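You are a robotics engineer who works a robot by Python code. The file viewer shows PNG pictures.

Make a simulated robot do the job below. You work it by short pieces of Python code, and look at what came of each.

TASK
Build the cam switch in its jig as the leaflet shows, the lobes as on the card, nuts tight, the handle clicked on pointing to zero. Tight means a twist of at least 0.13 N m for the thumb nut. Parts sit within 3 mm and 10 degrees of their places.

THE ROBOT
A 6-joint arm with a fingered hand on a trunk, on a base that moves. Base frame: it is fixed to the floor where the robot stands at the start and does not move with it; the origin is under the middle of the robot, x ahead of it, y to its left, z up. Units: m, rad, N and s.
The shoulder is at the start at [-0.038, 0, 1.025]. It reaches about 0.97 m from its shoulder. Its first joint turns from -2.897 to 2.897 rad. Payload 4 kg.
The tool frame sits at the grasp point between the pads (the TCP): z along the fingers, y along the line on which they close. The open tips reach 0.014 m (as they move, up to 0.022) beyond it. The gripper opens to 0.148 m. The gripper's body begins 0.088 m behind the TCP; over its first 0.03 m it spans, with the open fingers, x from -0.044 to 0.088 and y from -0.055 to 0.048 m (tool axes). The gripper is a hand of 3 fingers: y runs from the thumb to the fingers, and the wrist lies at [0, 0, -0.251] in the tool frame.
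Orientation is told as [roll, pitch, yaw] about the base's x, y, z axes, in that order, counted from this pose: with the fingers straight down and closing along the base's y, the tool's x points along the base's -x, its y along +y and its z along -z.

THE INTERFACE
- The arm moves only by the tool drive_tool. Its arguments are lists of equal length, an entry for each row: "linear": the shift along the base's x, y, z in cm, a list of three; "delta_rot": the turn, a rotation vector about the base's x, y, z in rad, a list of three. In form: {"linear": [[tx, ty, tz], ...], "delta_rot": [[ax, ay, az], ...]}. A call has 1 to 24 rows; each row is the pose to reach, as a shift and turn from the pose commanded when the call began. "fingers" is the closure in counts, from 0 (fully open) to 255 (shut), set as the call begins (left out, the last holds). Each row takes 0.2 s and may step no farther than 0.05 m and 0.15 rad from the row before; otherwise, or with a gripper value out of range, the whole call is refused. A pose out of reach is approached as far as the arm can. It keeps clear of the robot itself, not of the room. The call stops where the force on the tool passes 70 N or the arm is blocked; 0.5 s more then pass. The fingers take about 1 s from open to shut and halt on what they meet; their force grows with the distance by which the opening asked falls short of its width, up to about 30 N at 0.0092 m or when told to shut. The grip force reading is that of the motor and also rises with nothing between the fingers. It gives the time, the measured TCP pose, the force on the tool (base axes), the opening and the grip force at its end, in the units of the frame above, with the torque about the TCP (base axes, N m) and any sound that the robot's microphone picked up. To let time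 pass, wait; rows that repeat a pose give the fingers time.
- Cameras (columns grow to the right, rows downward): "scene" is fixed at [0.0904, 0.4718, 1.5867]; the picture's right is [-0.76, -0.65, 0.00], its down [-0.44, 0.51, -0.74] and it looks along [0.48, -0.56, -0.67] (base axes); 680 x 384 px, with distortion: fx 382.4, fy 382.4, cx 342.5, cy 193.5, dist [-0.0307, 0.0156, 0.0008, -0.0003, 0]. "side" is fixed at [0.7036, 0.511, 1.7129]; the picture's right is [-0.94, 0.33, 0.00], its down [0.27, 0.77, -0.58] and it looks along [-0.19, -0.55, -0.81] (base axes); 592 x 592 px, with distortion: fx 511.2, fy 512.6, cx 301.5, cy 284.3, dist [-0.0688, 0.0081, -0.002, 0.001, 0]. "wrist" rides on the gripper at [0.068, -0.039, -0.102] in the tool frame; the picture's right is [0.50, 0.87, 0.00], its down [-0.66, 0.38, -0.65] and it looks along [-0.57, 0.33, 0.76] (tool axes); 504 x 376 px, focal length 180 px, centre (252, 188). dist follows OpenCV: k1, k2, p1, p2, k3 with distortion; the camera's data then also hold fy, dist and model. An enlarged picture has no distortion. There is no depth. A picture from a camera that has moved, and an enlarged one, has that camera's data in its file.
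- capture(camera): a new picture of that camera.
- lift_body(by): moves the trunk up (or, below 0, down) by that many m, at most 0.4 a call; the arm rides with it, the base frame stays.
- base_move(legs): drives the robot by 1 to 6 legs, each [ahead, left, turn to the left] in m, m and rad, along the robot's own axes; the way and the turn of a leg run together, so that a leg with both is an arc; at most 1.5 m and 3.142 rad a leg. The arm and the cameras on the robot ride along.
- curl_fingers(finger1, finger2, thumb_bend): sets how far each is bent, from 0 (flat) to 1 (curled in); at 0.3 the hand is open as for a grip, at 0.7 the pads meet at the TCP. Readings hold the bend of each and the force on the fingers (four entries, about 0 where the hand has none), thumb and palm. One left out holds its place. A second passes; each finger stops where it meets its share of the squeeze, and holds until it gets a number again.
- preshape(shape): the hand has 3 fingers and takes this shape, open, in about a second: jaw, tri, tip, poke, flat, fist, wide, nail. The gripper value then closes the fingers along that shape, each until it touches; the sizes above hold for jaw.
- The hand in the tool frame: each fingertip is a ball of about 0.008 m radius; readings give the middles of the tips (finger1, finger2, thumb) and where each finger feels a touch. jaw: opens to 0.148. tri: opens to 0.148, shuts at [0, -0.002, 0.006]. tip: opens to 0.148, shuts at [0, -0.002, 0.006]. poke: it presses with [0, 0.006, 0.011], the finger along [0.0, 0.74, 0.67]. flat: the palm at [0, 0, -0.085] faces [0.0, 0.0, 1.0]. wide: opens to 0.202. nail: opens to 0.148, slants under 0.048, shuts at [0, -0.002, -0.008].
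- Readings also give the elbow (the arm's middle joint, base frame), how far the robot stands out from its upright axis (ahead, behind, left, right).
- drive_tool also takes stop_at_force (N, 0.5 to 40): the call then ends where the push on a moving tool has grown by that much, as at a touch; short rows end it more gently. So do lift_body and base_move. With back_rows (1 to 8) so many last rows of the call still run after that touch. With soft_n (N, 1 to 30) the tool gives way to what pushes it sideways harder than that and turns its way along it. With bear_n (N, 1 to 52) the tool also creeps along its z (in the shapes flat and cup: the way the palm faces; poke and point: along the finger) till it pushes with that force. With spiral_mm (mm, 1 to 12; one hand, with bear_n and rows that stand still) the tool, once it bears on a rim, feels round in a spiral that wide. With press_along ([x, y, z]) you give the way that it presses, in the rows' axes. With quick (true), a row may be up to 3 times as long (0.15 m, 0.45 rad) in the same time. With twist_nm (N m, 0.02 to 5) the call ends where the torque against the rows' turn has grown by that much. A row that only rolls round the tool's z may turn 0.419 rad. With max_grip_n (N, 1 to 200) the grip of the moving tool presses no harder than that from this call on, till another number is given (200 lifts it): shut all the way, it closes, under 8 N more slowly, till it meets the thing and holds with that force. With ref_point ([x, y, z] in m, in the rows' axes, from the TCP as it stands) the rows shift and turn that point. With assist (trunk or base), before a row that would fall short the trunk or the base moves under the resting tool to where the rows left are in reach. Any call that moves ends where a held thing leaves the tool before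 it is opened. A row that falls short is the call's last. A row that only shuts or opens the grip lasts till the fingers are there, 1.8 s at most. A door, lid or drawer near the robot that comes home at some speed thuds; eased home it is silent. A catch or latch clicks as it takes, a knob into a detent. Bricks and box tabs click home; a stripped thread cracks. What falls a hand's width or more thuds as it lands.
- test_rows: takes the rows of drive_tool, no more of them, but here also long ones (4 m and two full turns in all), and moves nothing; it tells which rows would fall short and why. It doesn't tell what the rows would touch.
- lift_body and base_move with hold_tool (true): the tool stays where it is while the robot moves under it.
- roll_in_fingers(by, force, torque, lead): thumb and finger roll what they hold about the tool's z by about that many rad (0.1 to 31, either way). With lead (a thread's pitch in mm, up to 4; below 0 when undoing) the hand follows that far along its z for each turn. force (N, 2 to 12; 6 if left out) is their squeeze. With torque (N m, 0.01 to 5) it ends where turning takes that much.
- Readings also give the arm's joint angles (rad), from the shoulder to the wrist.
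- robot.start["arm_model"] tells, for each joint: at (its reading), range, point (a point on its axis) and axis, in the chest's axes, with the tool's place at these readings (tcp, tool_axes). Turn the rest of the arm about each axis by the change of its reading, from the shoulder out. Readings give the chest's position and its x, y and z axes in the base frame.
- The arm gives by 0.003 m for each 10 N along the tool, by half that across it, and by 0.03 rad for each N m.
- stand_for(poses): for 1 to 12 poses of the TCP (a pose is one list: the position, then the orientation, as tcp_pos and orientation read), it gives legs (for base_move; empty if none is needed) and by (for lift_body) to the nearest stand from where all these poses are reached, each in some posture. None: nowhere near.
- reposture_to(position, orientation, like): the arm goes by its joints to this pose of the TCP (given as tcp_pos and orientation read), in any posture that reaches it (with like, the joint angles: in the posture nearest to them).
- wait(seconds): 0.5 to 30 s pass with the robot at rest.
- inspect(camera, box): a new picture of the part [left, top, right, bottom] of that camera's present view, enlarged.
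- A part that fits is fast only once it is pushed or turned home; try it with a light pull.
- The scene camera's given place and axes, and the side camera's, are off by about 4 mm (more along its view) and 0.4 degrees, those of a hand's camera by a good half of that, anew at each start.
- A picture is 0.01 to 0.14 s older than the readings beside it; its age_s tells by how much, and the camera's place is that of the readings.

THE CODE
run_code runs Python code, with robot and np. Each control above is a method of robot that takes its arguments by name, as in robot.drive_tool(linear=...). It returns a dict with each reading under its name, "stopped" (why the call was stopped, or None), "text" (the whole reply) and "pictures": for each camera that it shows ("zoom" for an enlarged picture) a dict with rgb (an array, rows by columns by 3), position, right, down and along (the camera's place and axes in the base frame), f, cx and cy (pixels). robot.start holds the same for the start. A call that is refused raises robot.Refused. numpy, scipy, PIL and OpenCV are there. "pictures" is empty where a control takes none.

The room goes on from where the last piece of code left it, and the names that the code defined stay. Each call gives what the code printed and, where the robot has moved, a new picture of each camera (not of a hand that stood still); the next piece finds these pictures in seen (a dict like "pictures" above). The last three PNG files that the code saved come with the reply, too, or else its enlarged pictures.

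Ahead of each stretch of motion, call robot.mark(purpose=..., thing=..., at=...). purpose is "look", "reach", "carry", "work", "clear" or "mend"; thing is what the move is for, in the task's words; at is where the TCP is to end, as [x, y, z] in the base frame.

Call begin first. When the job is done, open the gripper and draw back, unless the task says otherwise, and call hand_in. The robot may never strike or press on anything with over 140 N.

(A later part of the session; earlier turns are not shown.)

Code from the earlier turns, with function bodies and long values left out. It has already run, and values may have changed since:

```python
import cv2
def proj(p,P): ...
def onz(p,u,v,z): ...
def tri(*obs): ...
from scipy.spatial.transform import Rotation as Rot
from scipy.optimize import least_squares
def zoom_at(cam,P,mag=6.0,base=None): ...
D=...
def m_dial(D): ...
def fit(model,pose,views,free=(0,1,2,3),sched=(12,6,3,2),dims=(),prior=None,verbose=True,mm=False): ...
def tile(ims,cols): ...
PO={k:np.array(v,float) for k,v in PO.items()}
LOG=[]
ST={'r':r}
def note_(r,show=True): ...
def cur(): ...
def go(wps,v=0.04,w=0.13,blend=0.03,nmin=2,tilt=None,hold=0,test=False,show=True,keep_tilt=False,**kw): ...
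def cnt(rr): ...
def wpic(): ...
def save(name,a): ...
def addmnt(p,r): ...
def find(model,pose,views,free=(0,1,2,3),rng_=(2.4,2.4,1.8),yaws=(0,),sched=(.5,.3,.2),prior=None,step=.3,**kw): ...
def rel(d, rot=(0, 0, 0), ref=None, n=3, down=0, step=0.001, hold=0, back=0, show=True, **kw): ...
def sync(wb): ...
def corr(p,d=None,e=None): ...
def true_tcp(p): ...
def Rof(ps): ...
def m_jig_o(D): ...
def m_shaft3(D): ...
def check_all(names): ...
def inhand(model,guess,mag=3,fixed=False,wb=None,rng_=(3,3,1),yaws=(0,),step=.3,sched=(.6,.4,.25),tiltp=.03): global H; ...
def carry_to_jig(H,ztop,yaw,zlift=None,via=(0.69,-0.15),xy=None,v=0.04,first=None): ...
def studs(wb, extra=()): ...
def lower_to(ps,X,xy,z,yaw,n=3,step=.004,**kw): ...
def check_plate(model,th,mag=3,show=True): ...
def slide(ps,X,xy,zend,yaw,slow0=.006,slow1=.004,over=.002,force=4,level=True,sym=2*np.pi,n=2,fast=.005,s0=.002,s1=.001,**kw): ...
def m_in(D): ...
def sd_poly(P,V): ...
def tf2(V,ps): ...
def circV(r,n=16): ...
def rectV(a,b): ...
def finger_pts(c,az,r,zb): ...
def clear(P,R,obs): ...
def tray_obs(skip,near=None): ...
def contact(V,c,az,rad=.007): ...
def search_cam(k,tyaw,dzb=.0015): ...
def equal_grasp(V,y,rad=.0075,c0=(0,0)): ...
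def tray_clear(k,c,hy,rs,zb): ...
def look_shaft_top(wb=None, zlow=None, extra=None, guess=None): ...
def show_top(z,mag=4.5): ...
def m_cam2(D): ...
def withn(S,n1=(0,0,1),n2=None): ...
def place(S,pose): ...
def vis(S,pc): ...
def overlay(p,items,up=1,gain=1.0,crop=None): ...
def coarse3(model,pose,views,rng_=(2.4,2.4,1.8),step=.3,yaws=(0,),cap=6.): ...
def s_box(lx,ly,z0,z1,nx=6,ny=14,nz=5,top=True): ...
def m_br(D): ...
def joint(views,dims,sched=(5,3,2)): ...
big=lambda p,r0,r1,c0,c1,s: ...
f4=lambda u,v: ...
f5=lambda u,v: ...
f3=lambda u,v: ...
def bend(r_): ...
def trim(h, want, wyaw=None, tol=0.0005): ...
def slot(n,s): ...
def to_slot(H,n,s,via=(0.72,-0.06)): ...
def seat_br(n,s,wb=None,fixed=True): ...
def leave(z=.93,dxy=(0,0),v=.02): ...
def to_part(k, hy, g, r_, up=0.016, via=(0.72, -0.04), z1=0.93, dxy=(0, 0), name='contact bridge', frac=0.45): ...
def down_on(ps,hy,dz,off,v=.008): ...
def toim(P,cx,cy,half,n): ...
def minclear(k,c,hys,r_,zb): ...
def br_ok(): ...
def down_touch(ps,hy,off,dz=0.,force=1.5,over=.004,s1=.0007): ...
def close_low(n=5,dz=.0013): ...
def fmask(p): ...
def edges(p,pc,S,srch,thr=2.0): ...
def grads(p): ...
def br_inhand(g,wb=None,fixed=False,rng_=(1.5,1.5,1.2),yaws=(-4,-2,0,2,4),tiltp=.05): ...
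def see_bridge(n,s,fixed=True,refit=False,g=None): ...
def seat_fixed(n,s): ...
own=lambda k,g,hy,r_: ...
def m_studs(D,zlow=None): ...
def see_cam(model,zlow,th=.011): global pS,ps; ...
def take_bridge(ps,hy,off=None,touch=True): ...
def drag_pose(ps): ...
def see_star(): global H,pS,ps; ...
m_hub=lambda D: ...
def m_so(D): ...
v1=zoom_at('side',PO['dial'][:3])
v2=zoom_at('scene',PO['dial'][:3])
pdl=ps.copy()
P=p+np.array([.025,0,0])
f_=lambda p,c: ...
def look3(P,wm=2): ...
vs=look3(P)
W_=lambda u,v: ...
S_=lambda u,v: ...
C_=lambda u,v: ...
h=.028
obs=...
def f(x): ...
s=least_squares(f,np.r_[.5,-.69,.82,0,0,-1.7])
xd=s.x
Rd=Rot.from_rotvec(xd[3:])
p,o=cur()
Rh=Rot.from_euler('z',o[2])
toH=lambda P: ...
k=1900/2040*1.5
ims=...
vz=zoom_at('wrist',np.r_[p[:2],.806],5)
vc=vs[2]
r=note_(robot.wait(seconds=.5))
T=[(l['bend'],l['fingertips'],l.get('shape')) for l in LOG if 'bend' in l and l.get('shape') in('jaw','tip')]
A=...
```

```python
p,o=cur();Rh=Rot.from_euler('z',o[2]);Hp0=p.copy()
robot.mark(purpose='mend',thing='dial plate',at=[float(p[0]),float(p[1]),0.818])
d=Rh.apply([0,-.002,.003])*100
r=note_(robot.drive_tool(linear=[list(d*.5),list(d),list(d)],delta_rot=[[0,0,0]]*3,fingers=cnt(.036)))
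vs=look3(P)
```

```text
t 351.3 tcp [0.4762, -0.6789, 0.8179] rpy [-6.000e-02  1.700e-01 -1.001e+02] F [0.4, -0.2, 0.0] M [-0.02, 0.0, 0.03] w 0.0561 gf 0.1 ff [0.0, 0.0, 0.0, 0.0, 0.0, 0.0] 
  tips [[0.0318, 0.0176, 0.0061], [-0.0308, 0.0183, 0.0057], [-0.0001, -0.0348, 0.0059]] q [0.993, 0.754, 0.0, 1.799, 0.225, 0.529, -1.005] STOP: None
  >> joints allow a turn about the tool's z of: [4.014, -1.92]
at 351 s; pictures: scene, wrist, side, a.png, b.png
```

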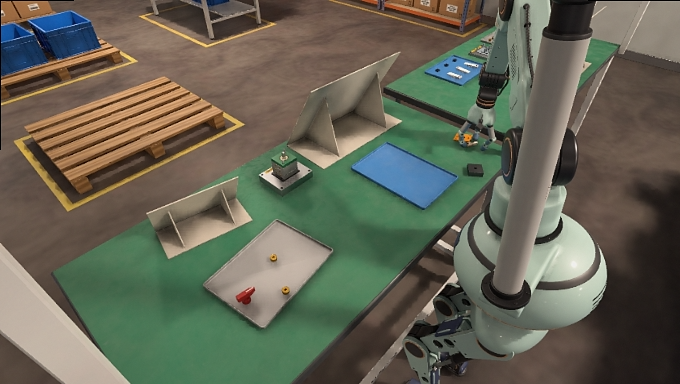

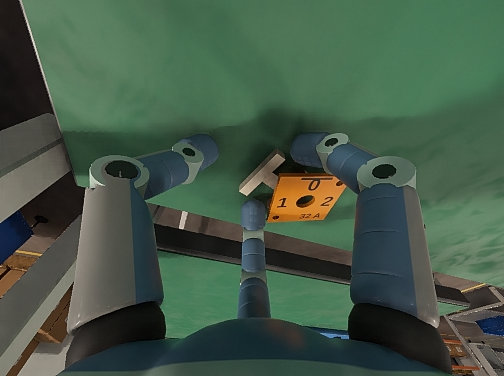

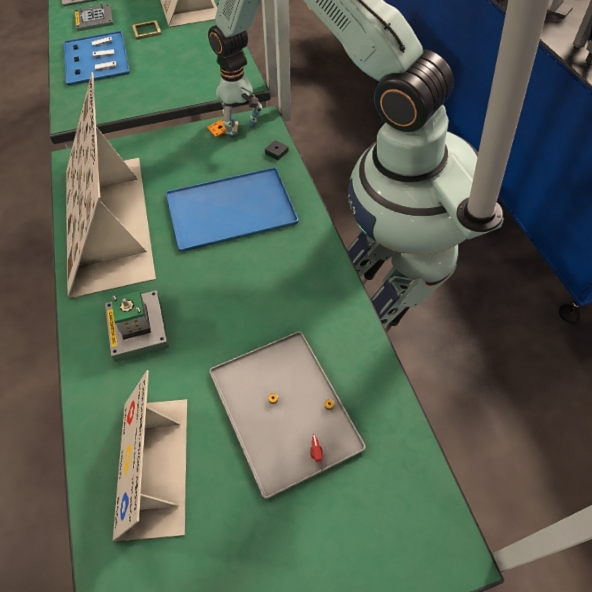

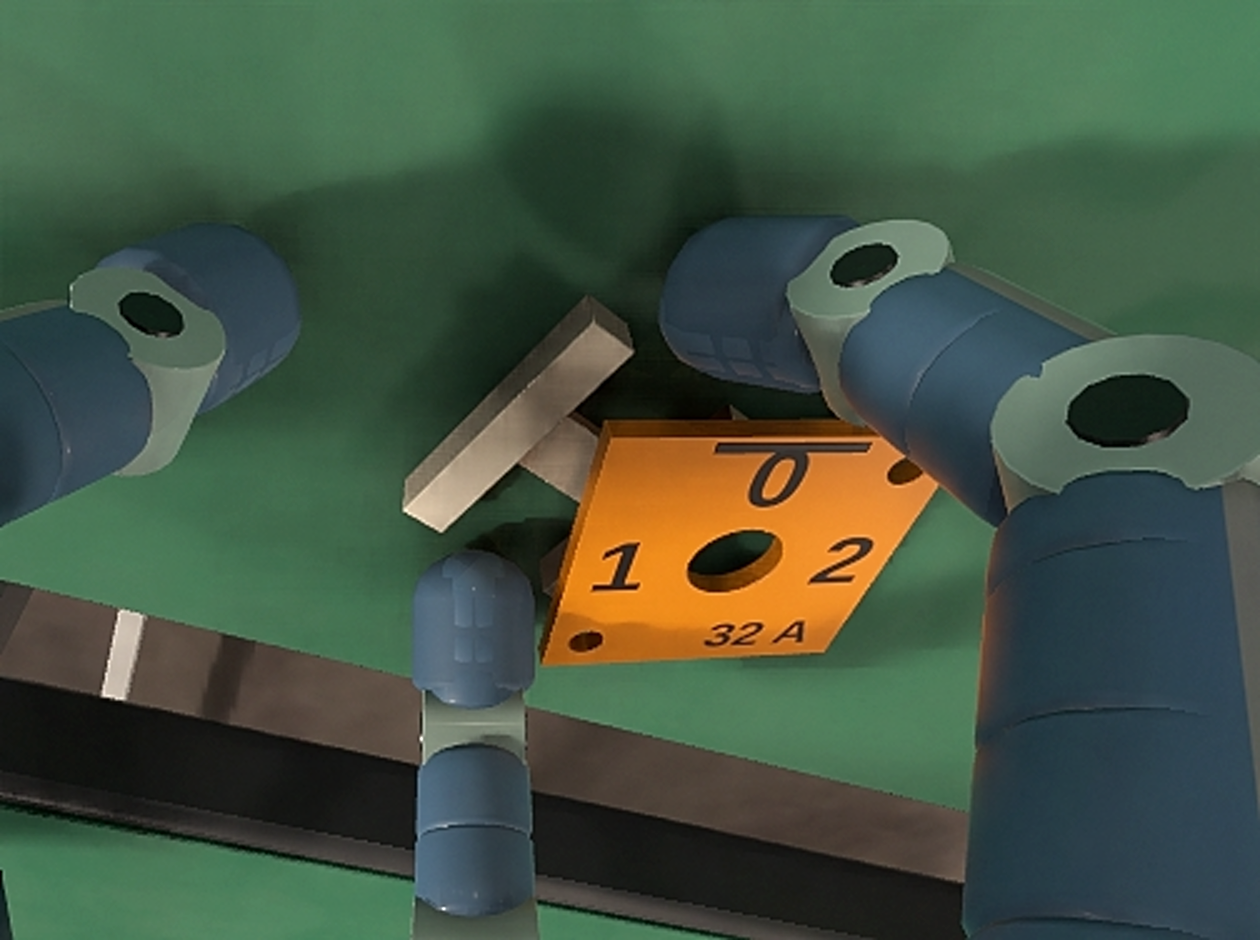

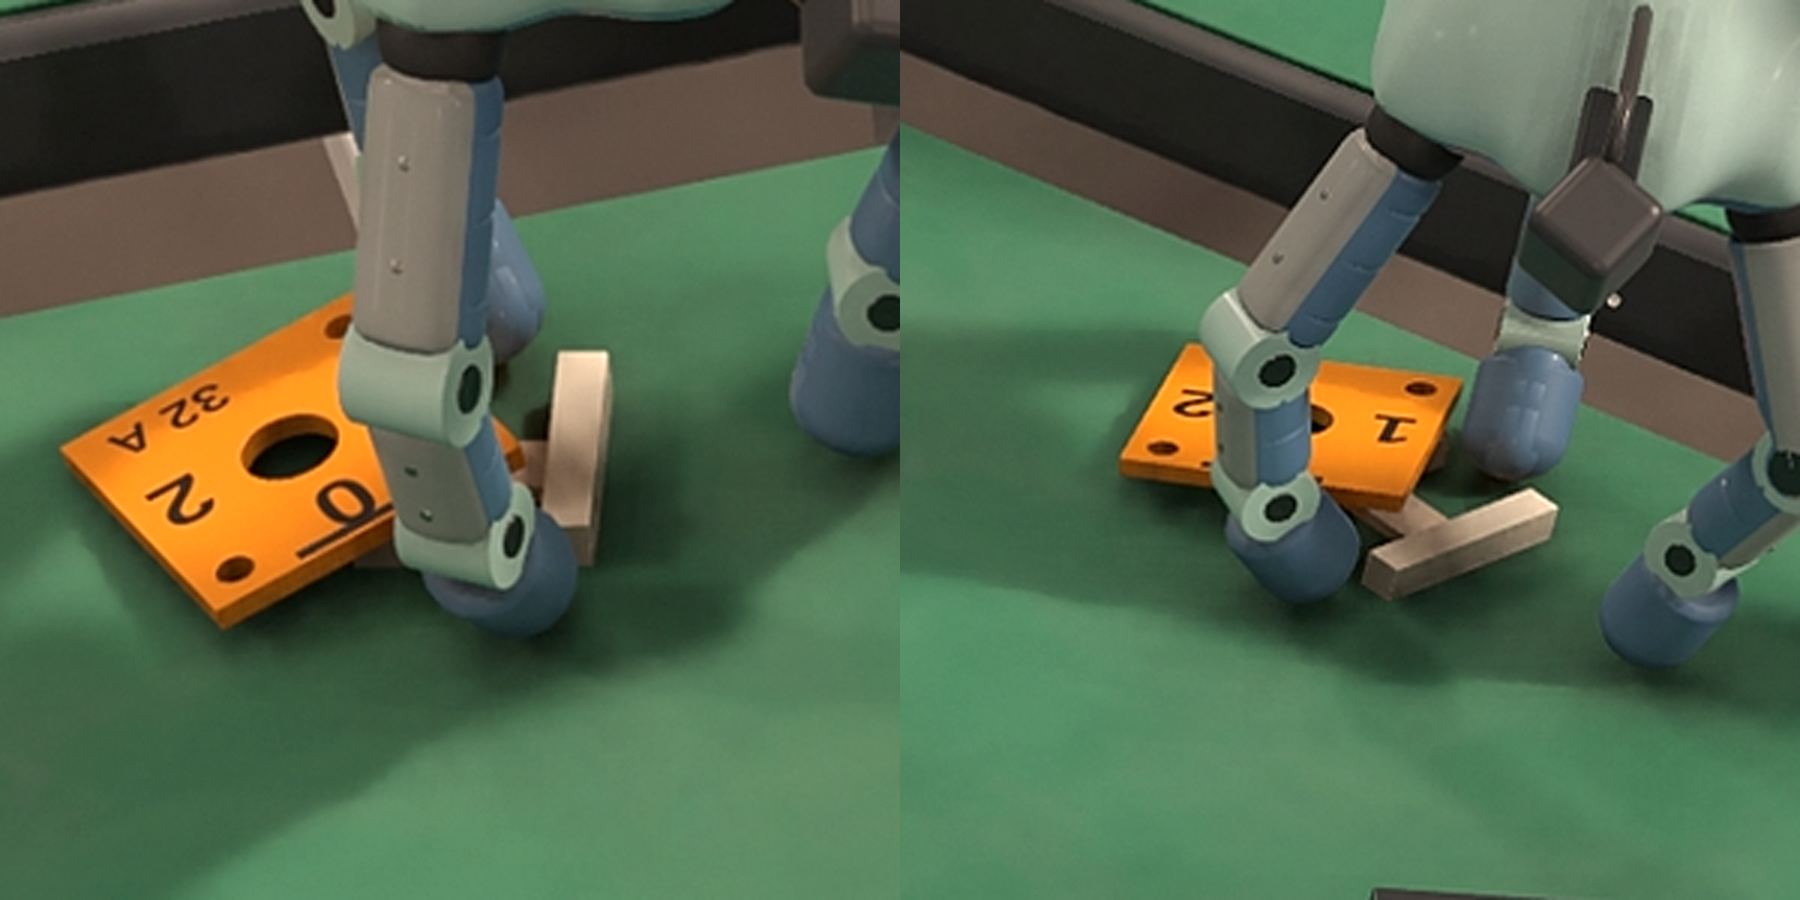

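```python
vs=look3(P)
obs=[([h,h,0],[W_(827,652),S_(60,448),C_(1187,344)]),([-h,h,0],[S_(219,612),C_(1119,460)]),([-h,-h,0],[W_(610,437),S_(520,447),C_(1404,496)]),([h,-h,0],[W_(542,665),C_(1463,380)]),
     ([-.021,.021,0],[S_(235,569),C_(1163,448),W_(904,472)]),([.021,-.021,0],[W_(585,641),C_(1419,388)]),([0,0,0],[W_(735,561),S_(290,446)])]
s=least_squares(f,xd);xd=s.x;Rd=Rot.from_rotvec(xd[3:]);print(xd[:3],abs(s.fun).max())
def ps6(P,R):
    y=R.as_euler('xyz')[2];tl=(R*Rot.from_euler('z',-y)).as_rotvec()
    for i in range(5): y+=tl[2];tl=(R*Rot.from_euler('z',-y)).as_rotvec()
    return np.r_[P,y,tl[:2]]
pdt=fit(m_dial,ps6(xd[:3],Rd),vs,free=range(6),sched=(.6,.4,.3),mm=True)
Rd=Rof(pdt);n_=Rd.apply([0,0,1]);print('tilt',np.degrees(np.arccos(n_[2])),'normal',n_.round(3))
p,o=cur();Rh=Rot.from_euler('z',o[2]);toH=lambda P:(Rh.inv().apply(np.array(P)-np.r_[p[:2],0])*1e3).round(1)
for X in ([h,h,0],[-h,h,0],[-h,-h,0],[h,-h,0],[0,0,0]): print(X,'top',toH(pdt[:3]+Rd.apply(X)),'bot',toH(pdt[:3]+Rd.apply(np.array(X)-[0,0,.004])))
HB=[tri(W_(442,531),S_(557,352),C_(1533,489)),tri(W_(403,509),S_(608,352),C_(1558,506)),tri(W_(595,320),S_(590,527),C_(1391,571)),tri(W_(634,351),C_(1365,553))]
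for X,e in HB: print(toH(X),np.round(e,4))
pdw=fit(m_dial,pdt,vs[:1],free=range(6),sched=(.4,.3),mm=True)
save('a.png',tile([overlay(vs[0],[place(m_dial(D),pdt)],1.5,1.2)]+[overlay(p_,[place(m_dial(D),pdt)],2.5,1.2,564) for p_ in vs[1:]],3))
```

```text
[ 0.52661123 -0.69407519  0.81063392] 3.0085218508344838
pose [ 0.5262 -0.6943  0.8099] yaw [-76.03   2.87   8.56] n 236 inl 0.85 med 0.7 {}
tilt 9.028092062984332 normal [ 0.149 -0.05   0.988]
[0.028, 0.028, 0] top [ 20.5  88.4 803.9] bot [ 20.4  87.8 799.9]
[-0.028, 0.028, 0] top [-30.6  66.  808.6] bot [-30.7  65.4 804.6]
[-0.028, -0.028, 0] top [ -7.7  15.4 816. ] bot [ -7.7  14.8 812.1]
[0.028, -0.028, 0] top [ 43.4  37.9 811.3] bot [ 43.3  37.3 807.3]
[0, 0, 0] top [  6.4  51.9 809.9] bot [  6.3  51.3 806. ]
[ 26.9   8.2 807.5] [0.0008 0.0002 0.0006]
[2.480e+01 3.000e-01 8.084e+02] [0.0006 0.0005 0.0002]
[-18.6   7.4 808. ] [0.0008 0.0007 0.0006]
[-15.9  16.2 806.1] [0.0003 0.0003]
pose [ 0.5255 -0.6941  0.8112] yaw [-76.55   1.74   8.38] n 60 inl 0.87 med 0.57 {}
at 351 s; pictures: b.png, a.png
```

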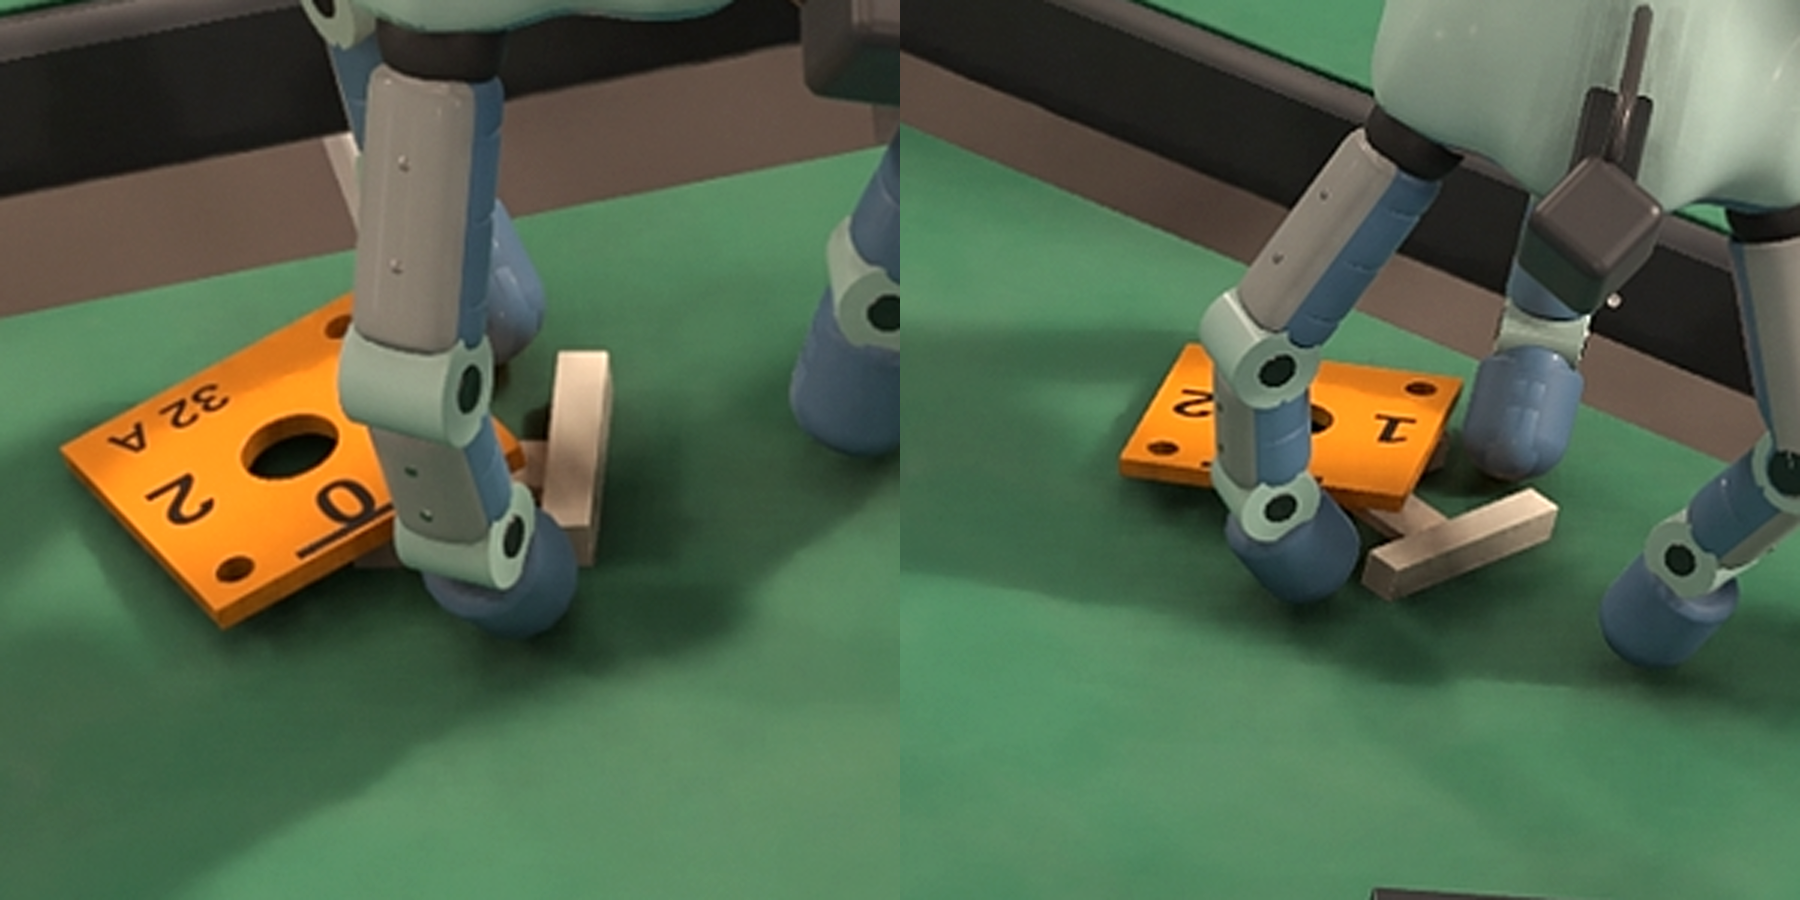

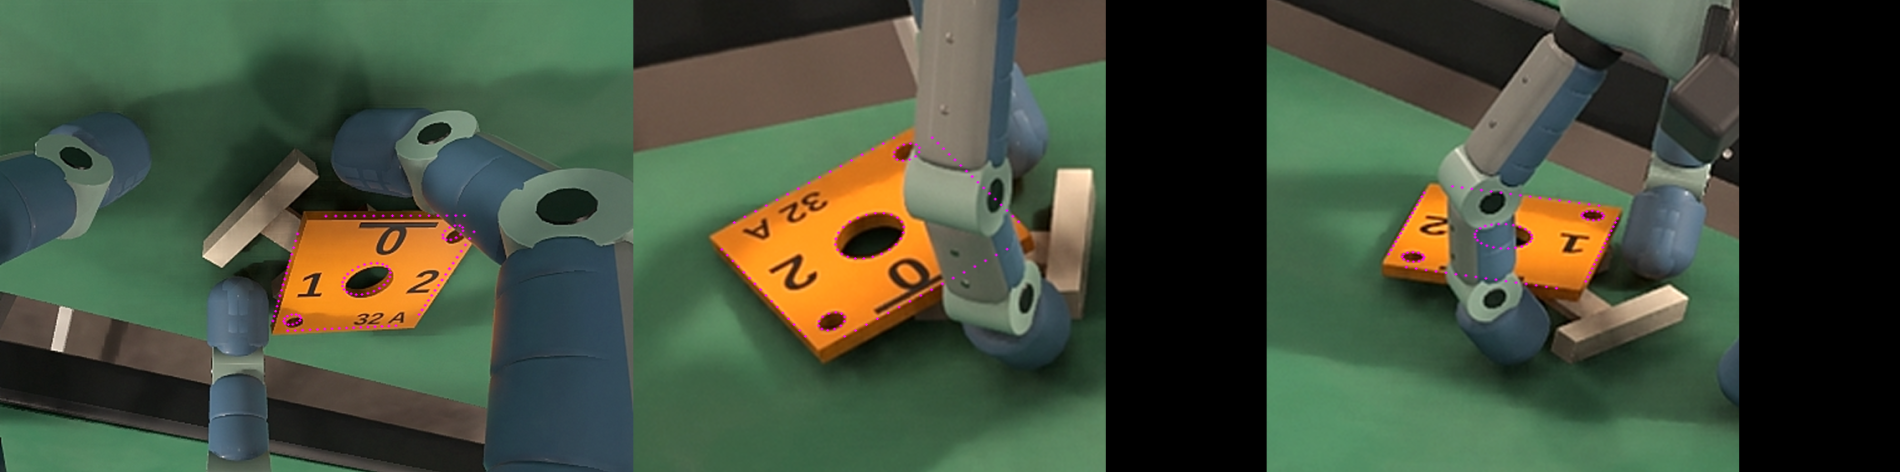

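```python
PO['dial']=pdt[:4].copy()
bend_=lambda r:0.3+(0.082-r)/0.185
def dial_grip(pd6,yc=-.006,z1=-.0017,zt=-.0015,zmin=.8087,ztip=.006):
    R=Rof(pd6);f1=pd6[:3]+R.apply([-.036,yc,z1]);f2=pd6[:3]+R.apply([.036,yc,z1]);f2[2]=max(f2[2],zmin);th=pd6[:3]+R.apply([0,-.036,zt])
    ex=f2-f1;ex/=np.linalg.norm(ex);m=(f1+f2)/2;ey=m-th;ey-=ex*(ey@ex);ey/=np.linalg.norm(ey)
    Rg=Rot.from_matrix(np.c_[ex,ey,np.cross(ex,ey)]);return m-Rg.apply([0,.0208,-ztip]),Rg
Pg,Rg=dial_grip(pdt);g6=ps6(Pg,Rg);print(Pg,np.degrees(g6[3:]))
p,o=cur()
robot.mark(purpose='mend',thing='dial plate',at=[float(x) for x in Pg])
r=go([[p[0]-.002,p[1],p[2]+.020,o[2]],[Pg[0],Pg[1],Pg[2]+.020,g6[3]]],v=.015,w=.1,blend=.008,tilt=[g6[4],g6[5],0],max_grip_n=6)
r=note_(robot.curl_fingers(finger1=bend_(.0455),finger2=bend_(.0455),thumb_bend=bend_(.0115)))
wb=wpic();addmnt(wb,ST['r']);vs=[zoom_at('wrist',pdt[:3],2.6,wb),zoom_at('side',pdt[:3]),zoom_at('scene',pdt[:3])]
pdf=fit(m_dial,pdt,vs[1:],free=range(6),sched=(.6,.4,.3),mm=True)
pdw=find(m_dial,pdf,vs[:1],free=range(6),rng_=(2.4,2.4,1.5),prior=[1,1,.001,1,.01,.01])
save('a.png',tile([overlay(vs[0],[place(m_dial(D),pdw)],1.5,1.2)]+[overlay(p_,[place(m_dial(D),pdf)],2.5,1.2,564) for p_ in vs[1:]],3))
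```

```text
[ 0.50070754 -0.70082207  0.8183361 ] [-76.22030615   1.33073151   5.941483  ]
t 353.4 tcp [0.5009, -0.7025, 0.8381] rpy [ -5.44   2.58 -75.97] F [0.7, 0.2, 0.1] M [-0.02, -0.01, -0.02] w 0.0557 gf 0.0 ff [0.1, 0.0, 0.0, 0.0, 0.0, 0.1] 
  tips [[0.0306, 0.0177, 0.0063], [-0.0308, 0.0183, 0.0057], [-0.0001, -0.0348, 0.0059]] q [0.948, 0.798, 0.0, 1.602, 0.054, 0.742, -1.23] STOP: None
  >> joints allow a turn about the tool's z of: [4.189, -1.745]
t 354.7 tcp [0.501, -0.7023, 0.8386] rpy [ -5.44   2.35 -76.03] F [-0.2, 0.4, 0.8] M [0.0, 0.02, 0.0] w 0.0489 gf 0.0 ff [0.1, 0.1, 0.1, 0.0, 0.0, 0.0] 
  tips [[0.04, 0.0233, 0.0052], [-0.0401, 0.0229, 0.0065], [-0.0004, -0.026, 0.0088]] q [0.948, 0.796, 0.0, 1.604, 0.054, 0.74, -1.229] STOP: None
  >> mean force: [0.07, 0.08, -0.02]
pose [ 0.5262 -0.6932  0.8107] yaw [-76.26   2.82   9.08] n 180 inl 0.84 med 0.49 {}
pose [ 0.5259 -0.6941  0.8104] yaw [-76.29   2.97   8.87] n 115 inl 0.97 med 0.26 {}
at 355 s; pictures: scene, wrist, side, a.png
```

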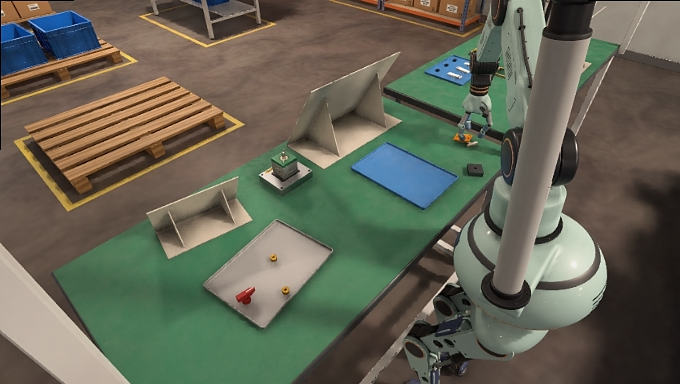

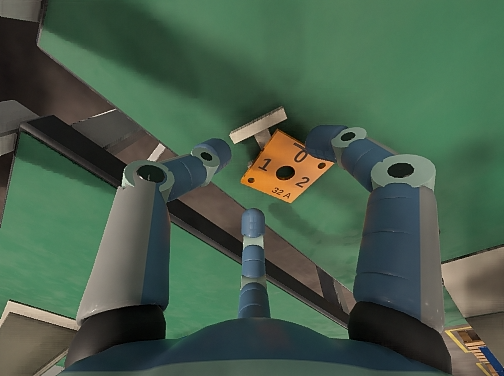

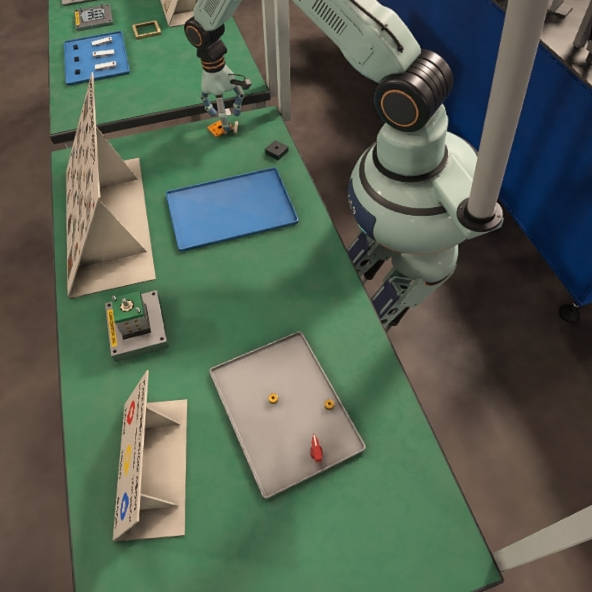

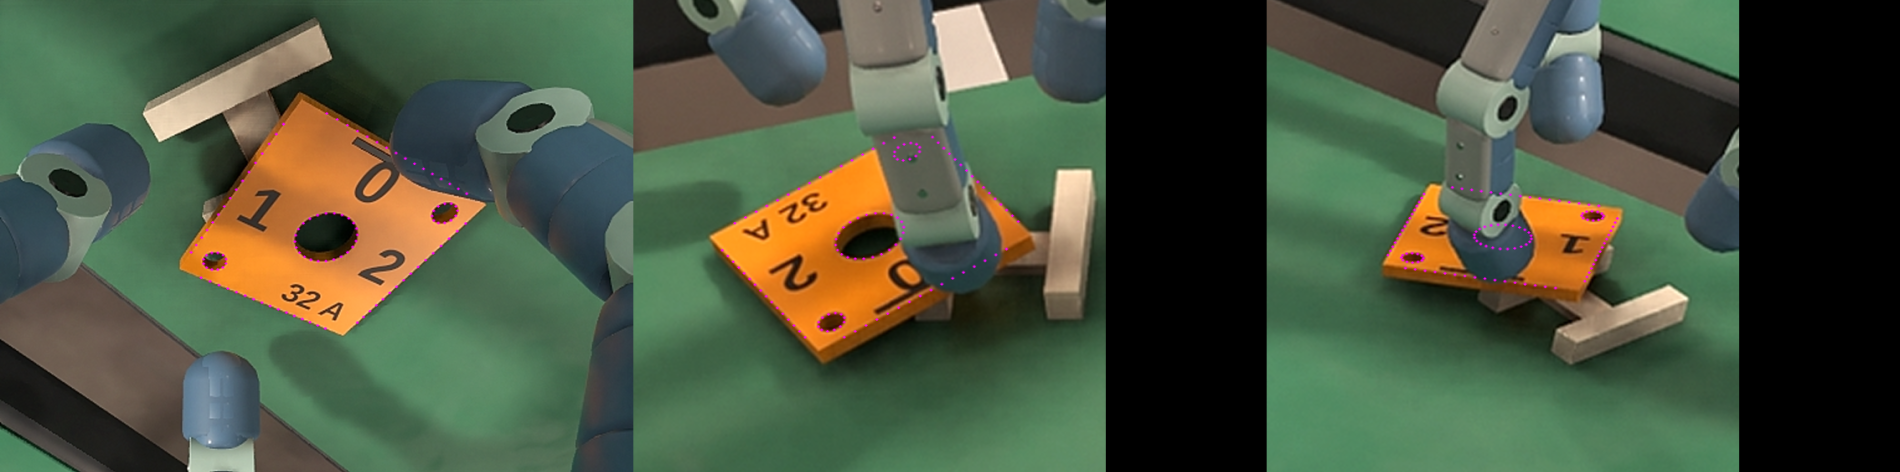

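```python
r=note_(robot.wait(seconds=.5));print(r['bend'])
```

```text
t 355.2 tcp [0.501, -0.7023, 0.8386] rpy [ -5.44   2.35 -76.03] F [0.4, -0.4, -0.6] M [0.04, 0.01, 0.02] w 0.043 gf 0.0 ff [0.0, 0.2, 0.0, 0.1, 0.0, 0.0] 
  tips [[0.04, 0.0233, 0.0052], [-0.0401, 0.0229, 0.0065], [-0.0001, -0.0196, 0.0072]] q [0.948, 0.796, 0.0, 1.604, 0.054, 0.74, -1.229] STOP: None
  >> mean force: [0.14, 0.09, 0.33]
[0.49, 0.49, 0.66]
at 355 s; pictures: scene, wrist, side
```

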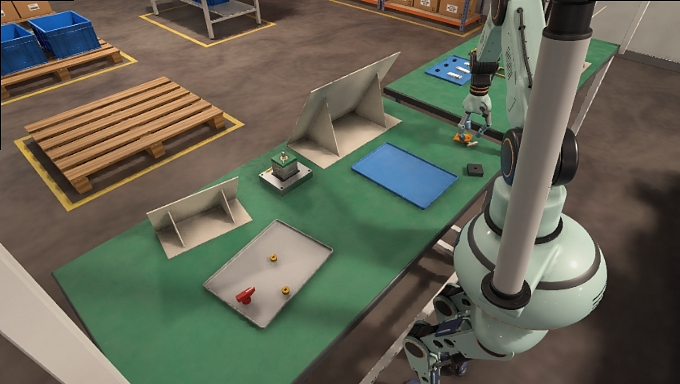

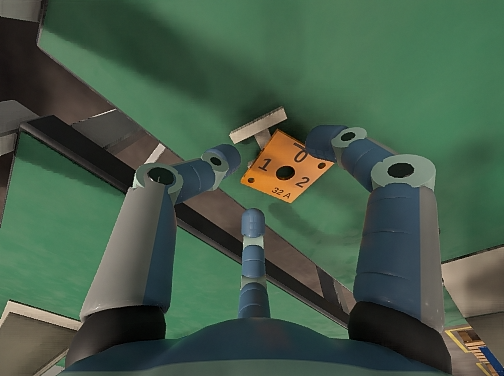

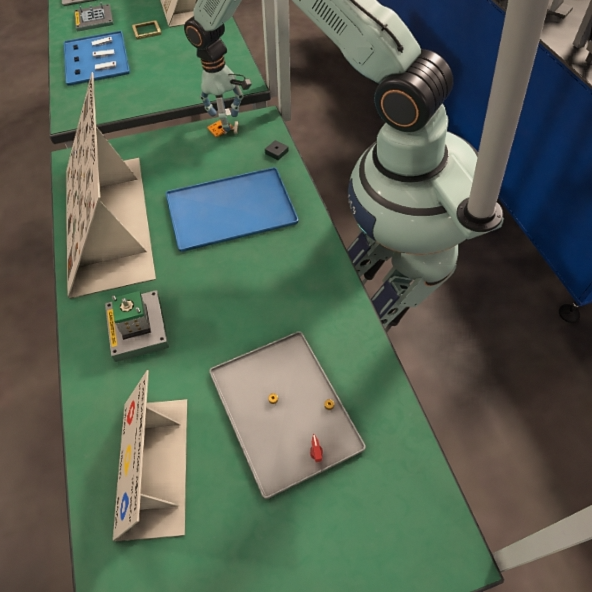

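```python
wb=wpic();sync(wb)
Pg,Rg=dial_grip(pdw);g6=ps6(Pg,Rg);print(Pg,np.degrees(g6[3:]))
r=go([[Pg[0],Pg[1],Pg[2]+.011,g6[3]]],v=.003,w=.1,tilt=[g6[4],g6[5],0],hold=1)
def tips_in(ps,wb):
    t=true_tcp(wb);Rt=Rot.from_euler('xyz',t['orientation']);T=np.array(ST['r']['fingertips'])*[-1,1,-1]
    B=t['tcp_pos']+Rt.apply(T);return Rof(ps).inv().apply(B-ps[:3])*1e3,B
def see_dial(guess,show=True,prior=[1,1,.001,1,.01,.01],rng_=(2.1,2.1,1.5)):
    wb=wpic();v=zoom_at('wrist',guess[:3],2.6,wb)
    q=find(m_dial,guess,[v],free=range(6),rng_=rng_,prior=prior)
    L,B=tips_in(q,wb);print('tips in dial frame',L.round(1).tolist(),'z',B[:,2].round(4));sync(wb)
    if show: save('a.png',overlay(v,[place(m_dial(D),q)],2,1.2))
    return q,wb
pdw,wb=see_dial(pdw)
```

```text
[ 0.50043808 -0.70047958  0.81882916] [-76.46961236   1.62363704   6.66591143]
t 356.7 tcp [0.5019, -0.7005, 0.8298] rpy [ -5.84   3.27 -76.72] F [0.2, 0.1, 0.0] M [-0.02, -0.05, -0.01] w 0.0382 gf 0.0 ff [0.0, 0.0, 0.0, 0.0, 0.0, 0.0] 
  tips [[0.04, 0.0233, 0.0052], [-0.0401, 0.0229, 0.0065], [-0.0004, -0.0114, 0.0056]] q [0.942, 0.819, 0.0, 1.59, 0.052, 0.747, -1.216] STOP: None
  >> joints allow a turn about the tool's z of: [4.189, -1.745]
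pose [ 0.5278 -0.6949  0.8098] yaw [-76.21   2.85   8.79] n 118 inl 1.0 med 0.22 {}
tips in dial frame [[-41.1, -4.3, 10.1], [39.0, -5.1, 11.1], [-0.9, -39.2, 9.6]] z [0.8238 0.8181 0.8247]
at 357 s; pictures: scene, wrist, side, a.png
```

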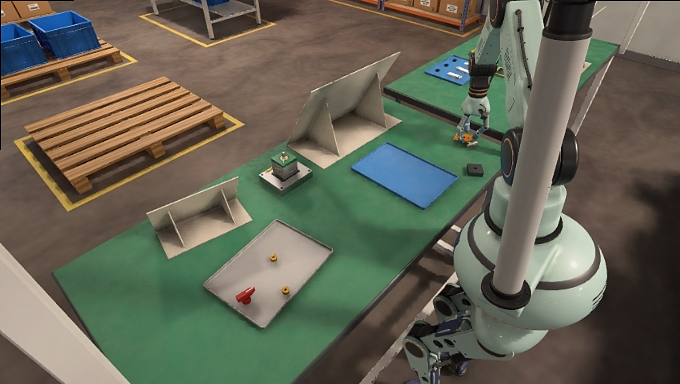

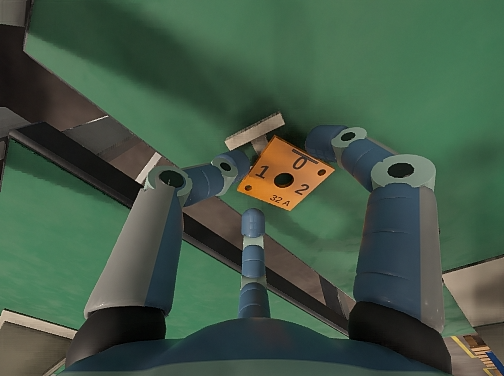

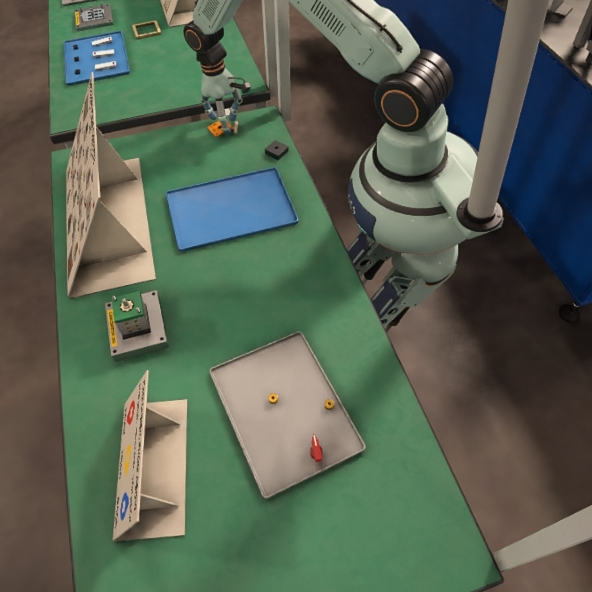

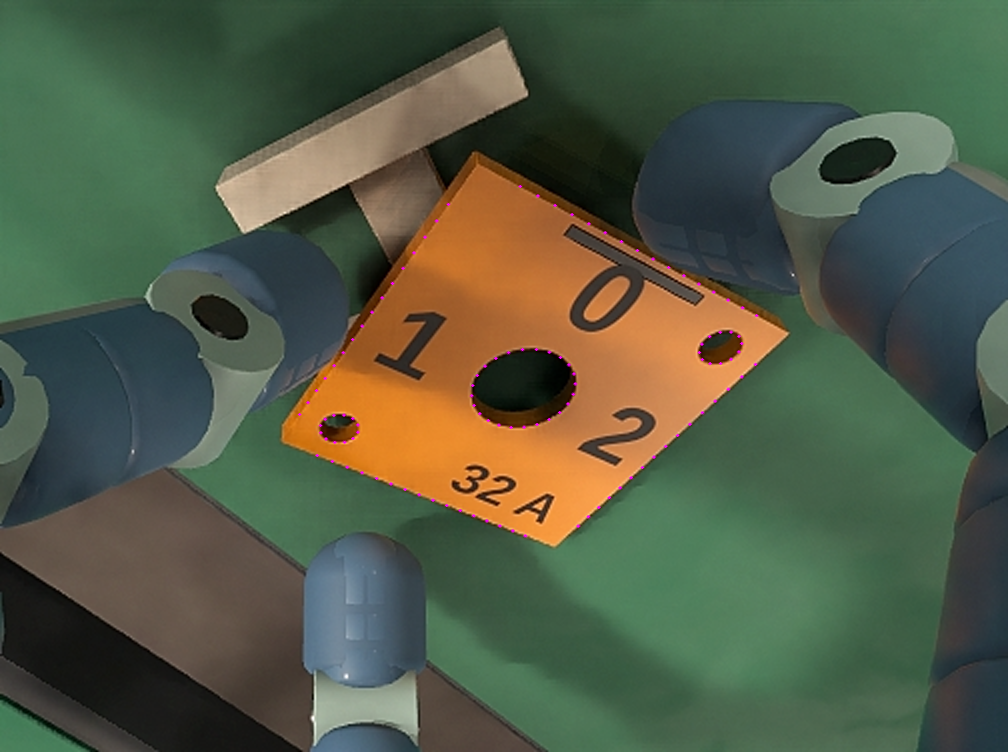

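```python
zs=[.003,.006,.008,.009,.0097,.0104,.0111,.0118]
r=note_(robot.drive_tool(linear=[[0,0,-z*100] for z in zs],delta_rot=[[0,0,0]]*len(zs),stop_at_force=1.5))
pdw,wb=see_dial(pdw)
```

```text
t 358.6 tcp [0.5008, -0.7014, 0.8203] rpy [ -5.67   3.04 -76.6 ] F [0.3, -0.2, 1.6] M [0.01, -0.02, -0.02] w 0.0382 gf 0.6 ff [0.0, 0.9, 0.0, 0.0, 0.1, 0.1] 
  tips [[0.04, 0.0233, 0.0052], [-0.0408, 0.0233, 0.0062], [-0.0004, -0.0114, 0.0056]] q [0.942, 0.834, 0.0, 1.588, 0.054, 0.73, -1.218] STOP: stopped in row 7: the force on the tool changed by as much as was asked; the commanded pose now lies on the row's line, as far along as the tool got
  >> touch: [-, [-0.039, 0.0279, 0.0148], -] | joints allow a turn about the tool's z of: [4.189, -1.745] | stopped in row 7: the force on the tool changed by as much as was asked; the commanded pose now lies on the row's line, as far along as the tool got
pose [ 0.5278 -0.6928  0.81  ] yaw [-76.28   2.91   8.8 ] n 118 inl 1.0 med 0.23 {}
tips in dial frame [[-40.1, -4.0, 1.1], [40.7, -4.3, 2.5], [0.1, -38.8, 0.6]] z [0.815  0.8096 0.8158]
at 359 s; pictures: scene, wrist, side, a.png
```

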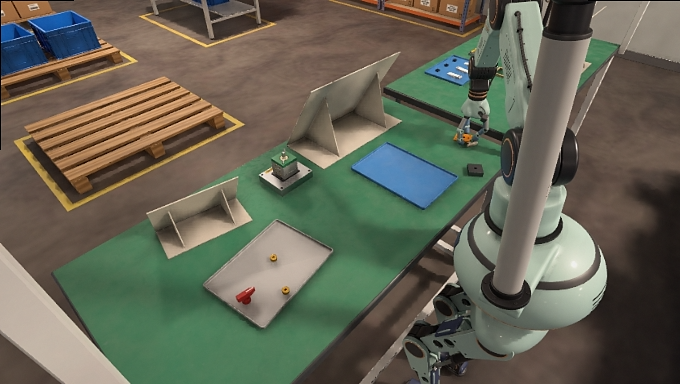

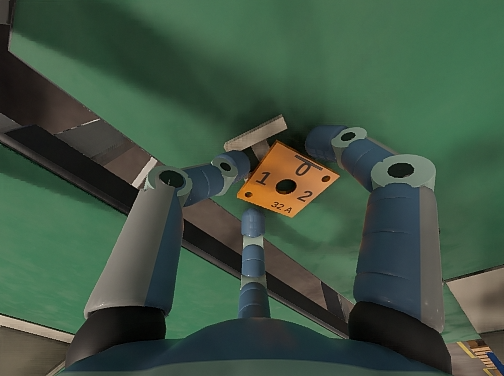

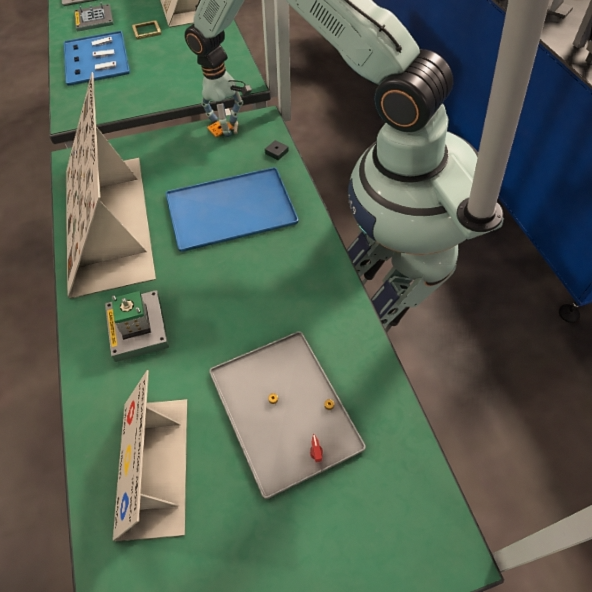

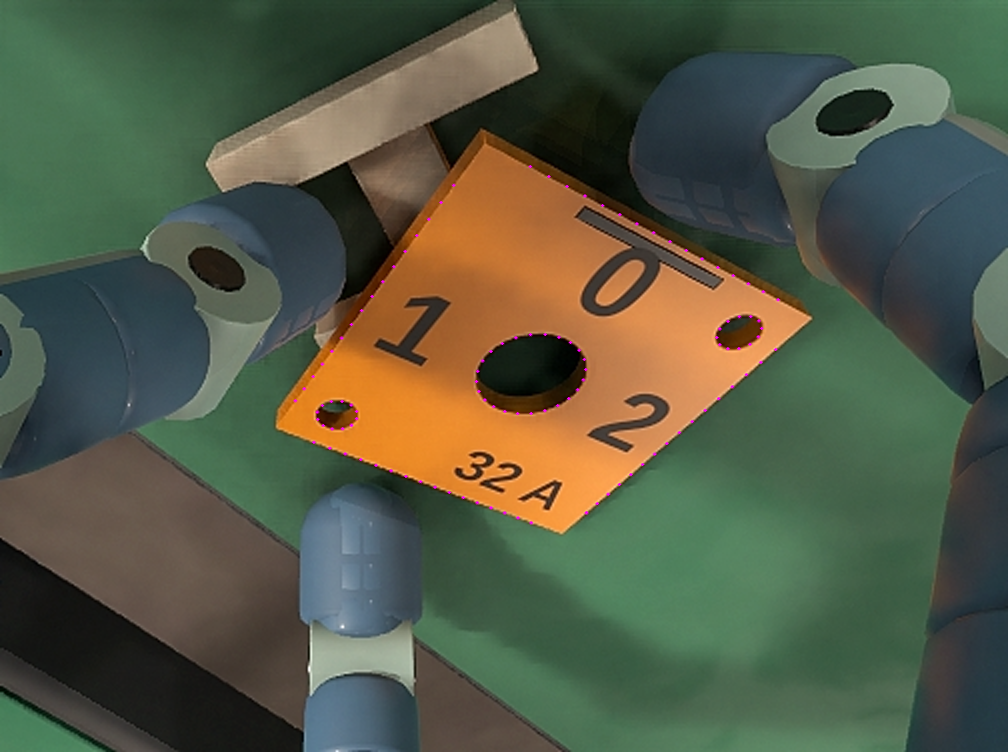

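```python
p,o=cur();Rt=Rot.from_euler('xyz',o);ref=p+Rt.apply([.040,.0265,-.0145])
w_=Rt.apply([.027,-.0286,0])
r=rel([0,0,.0001],w_,ref=ref,n=2,hold=1,max_grip_n=4)
pdw,wb=see_dial(pdw,show=False)
r=note_(robot.curl_fingers(finger1=bend_(.0392),finger2=bend_(.0392),thumb_bend=bend_(.0092)))
pd2,wb=see_dial(pdw,prior=[1,1,.002,1,.03,.03])
```

```text
t 359.3 tcp [0.5006, -0.6995, 0.8174] rpy [ -4.41   1.55 -76.66] F [0.4, 0.1, -0.1] M [-0.05, -0.02, -0.03] w 0.0382 gf 0.6 ff [0.0, 1.0, 0.1, 0.0, 0.1, 0.0] 
  tips [[0.04, 0.0233, 0.0052], [-0.0408, 0.0233, 0.0062], [-0.0004, -0.0114, 0.0056]] q [0.948, 0.822, 0.0, 1.627, 0.077, 0.672, -1.239] STOP: None
  >> touch: [-, [-0.0412, 0.0279, 0.0143], -] | joints allow a turn about the tool's z of: [4.189, -1.745]
pose [ 0.5278 -0.6937  0.811 ] yaw [-76.32   3.04   8.72] n 118 inl 1.0 med 0.24 {}
tips in dial frame [[-40.4, -3.7, -1.7], [40.3, -4.2, 2.0], [-0.2, -38.5, -1.8]] z [0.8134 0.81   0.8144]
t 360.2 tcp [0.5008, -0.6995, 0.8173] rpy [ -4.41   1.55 -76.66] F [-0.4, 0.2, 0.2] M [-0.02, -0.03, 0.0] w 0.0314 gf 0.4 ff [0.1, 0.2, 0.0, 0.0, 0.0, 0.0] 
  tips [[0.0354, 0.0194, 0.006], [-0.0381, 0.0223, 0.0064], [0.0001, -0.0101, 0.0062]] q [0.948, 0.822, 0.0, 1.627, 0.077, 0.672, -1.239] STOP: None
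  >> mean force: [-0.35, -0.06, 0.29]
pose [ 0.5279 -0.695   0.8108] yaw [-75.06   2.98   8.55] n 118 inl 1.0 med 0.22 {}
tips in dial frame [[-37.2, -6.5, -2.3], [36.3, -5.7, 1.5], [-2.7, -37.0, -2.3]] z [0.8127 0.8099 0.8136]
at 360 s; pictures: scene, wrist, side, a.png
```

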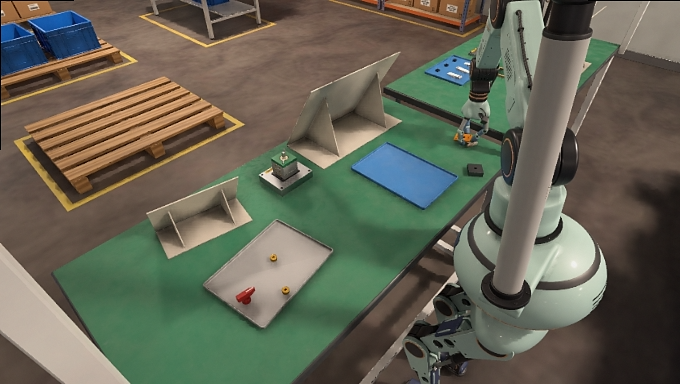

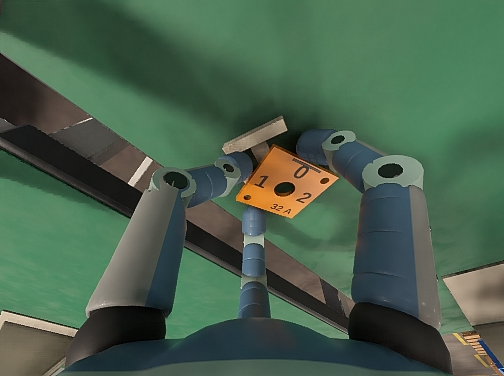

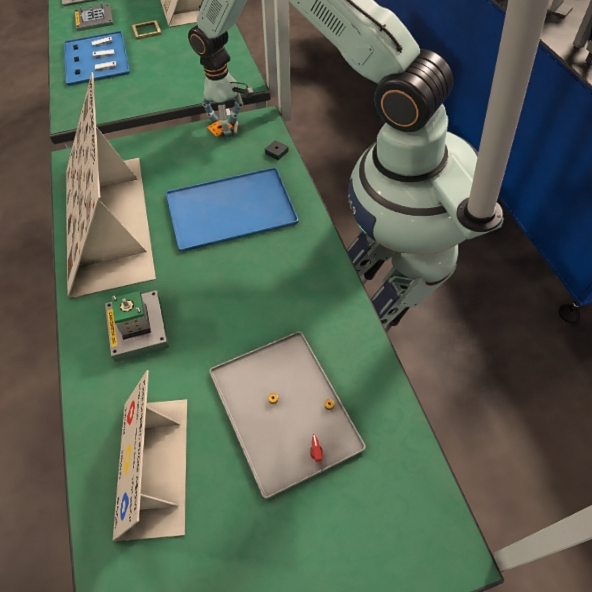

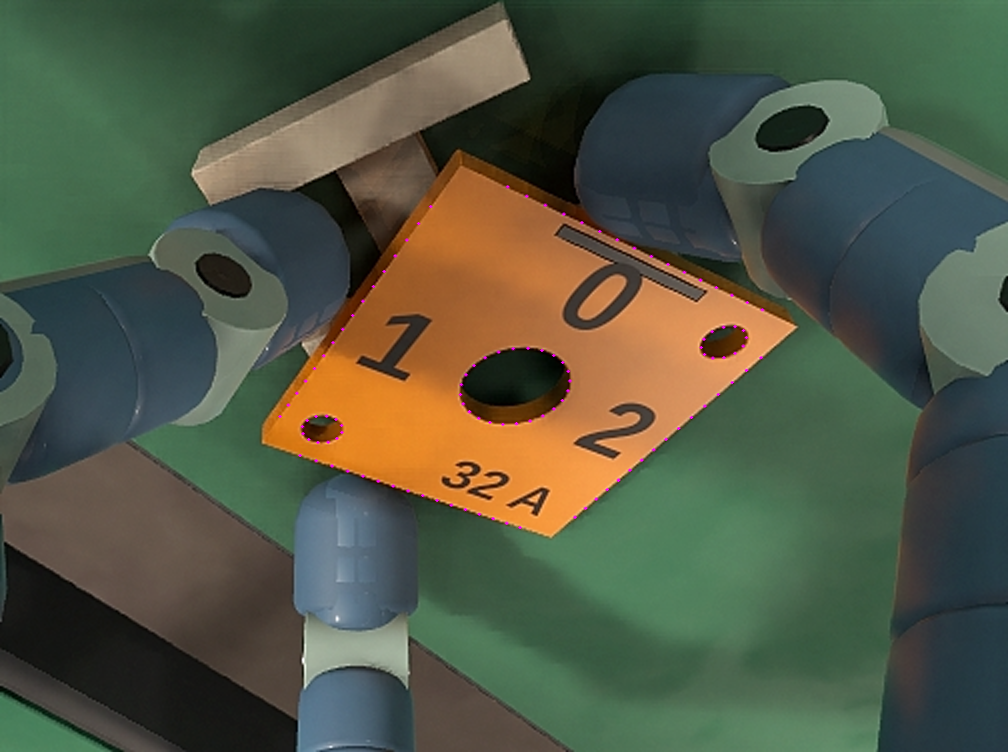

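```python
r=note_(robot.wait(seconds=.5));print(r['bend'])
pd2,wb=see_dial(pd2,prior=[1,1,.002,1,.03,.03])
```

```text
t 360.8 tcp [0.5008, -0.6996, 0.8173] rpy [ -4.41   1.55 -76.66] F [0.6, 0.9, 0.3] M [0.03, 0.02, 0.01] w 0.0308 gf 0.0 ff [0.0, 0.0, 0.0, 0.1, 0.0, 0.0] 
  tips [[0.0354, 0.0194, 0.006], [-0.0381, 0.0223, 0.0064], [0.0001, -0.0101, 0.0062]] q [0.948, 0.822, 0.0, 1.627, 0.077, 0.672, -1.239] STOP: None
  >> mean force: [-0.11, 0.08, 0.02]
[0.53, 0.51, 0.69]
pose [ 0.528  -0.6952  0.8109] yaw [-74.83   2.99   8.53] n 118 inl 1.0 med 0.25 {}
tips in dial frame [[-37.4, -6.3, -2.4], [36.0, -5.8, 1.5], [-3.0, -36.9, -2.3]] z [0.8128 0.81   0.8137]
at 361 s; pictures: scene, wrist, side, a.png
```

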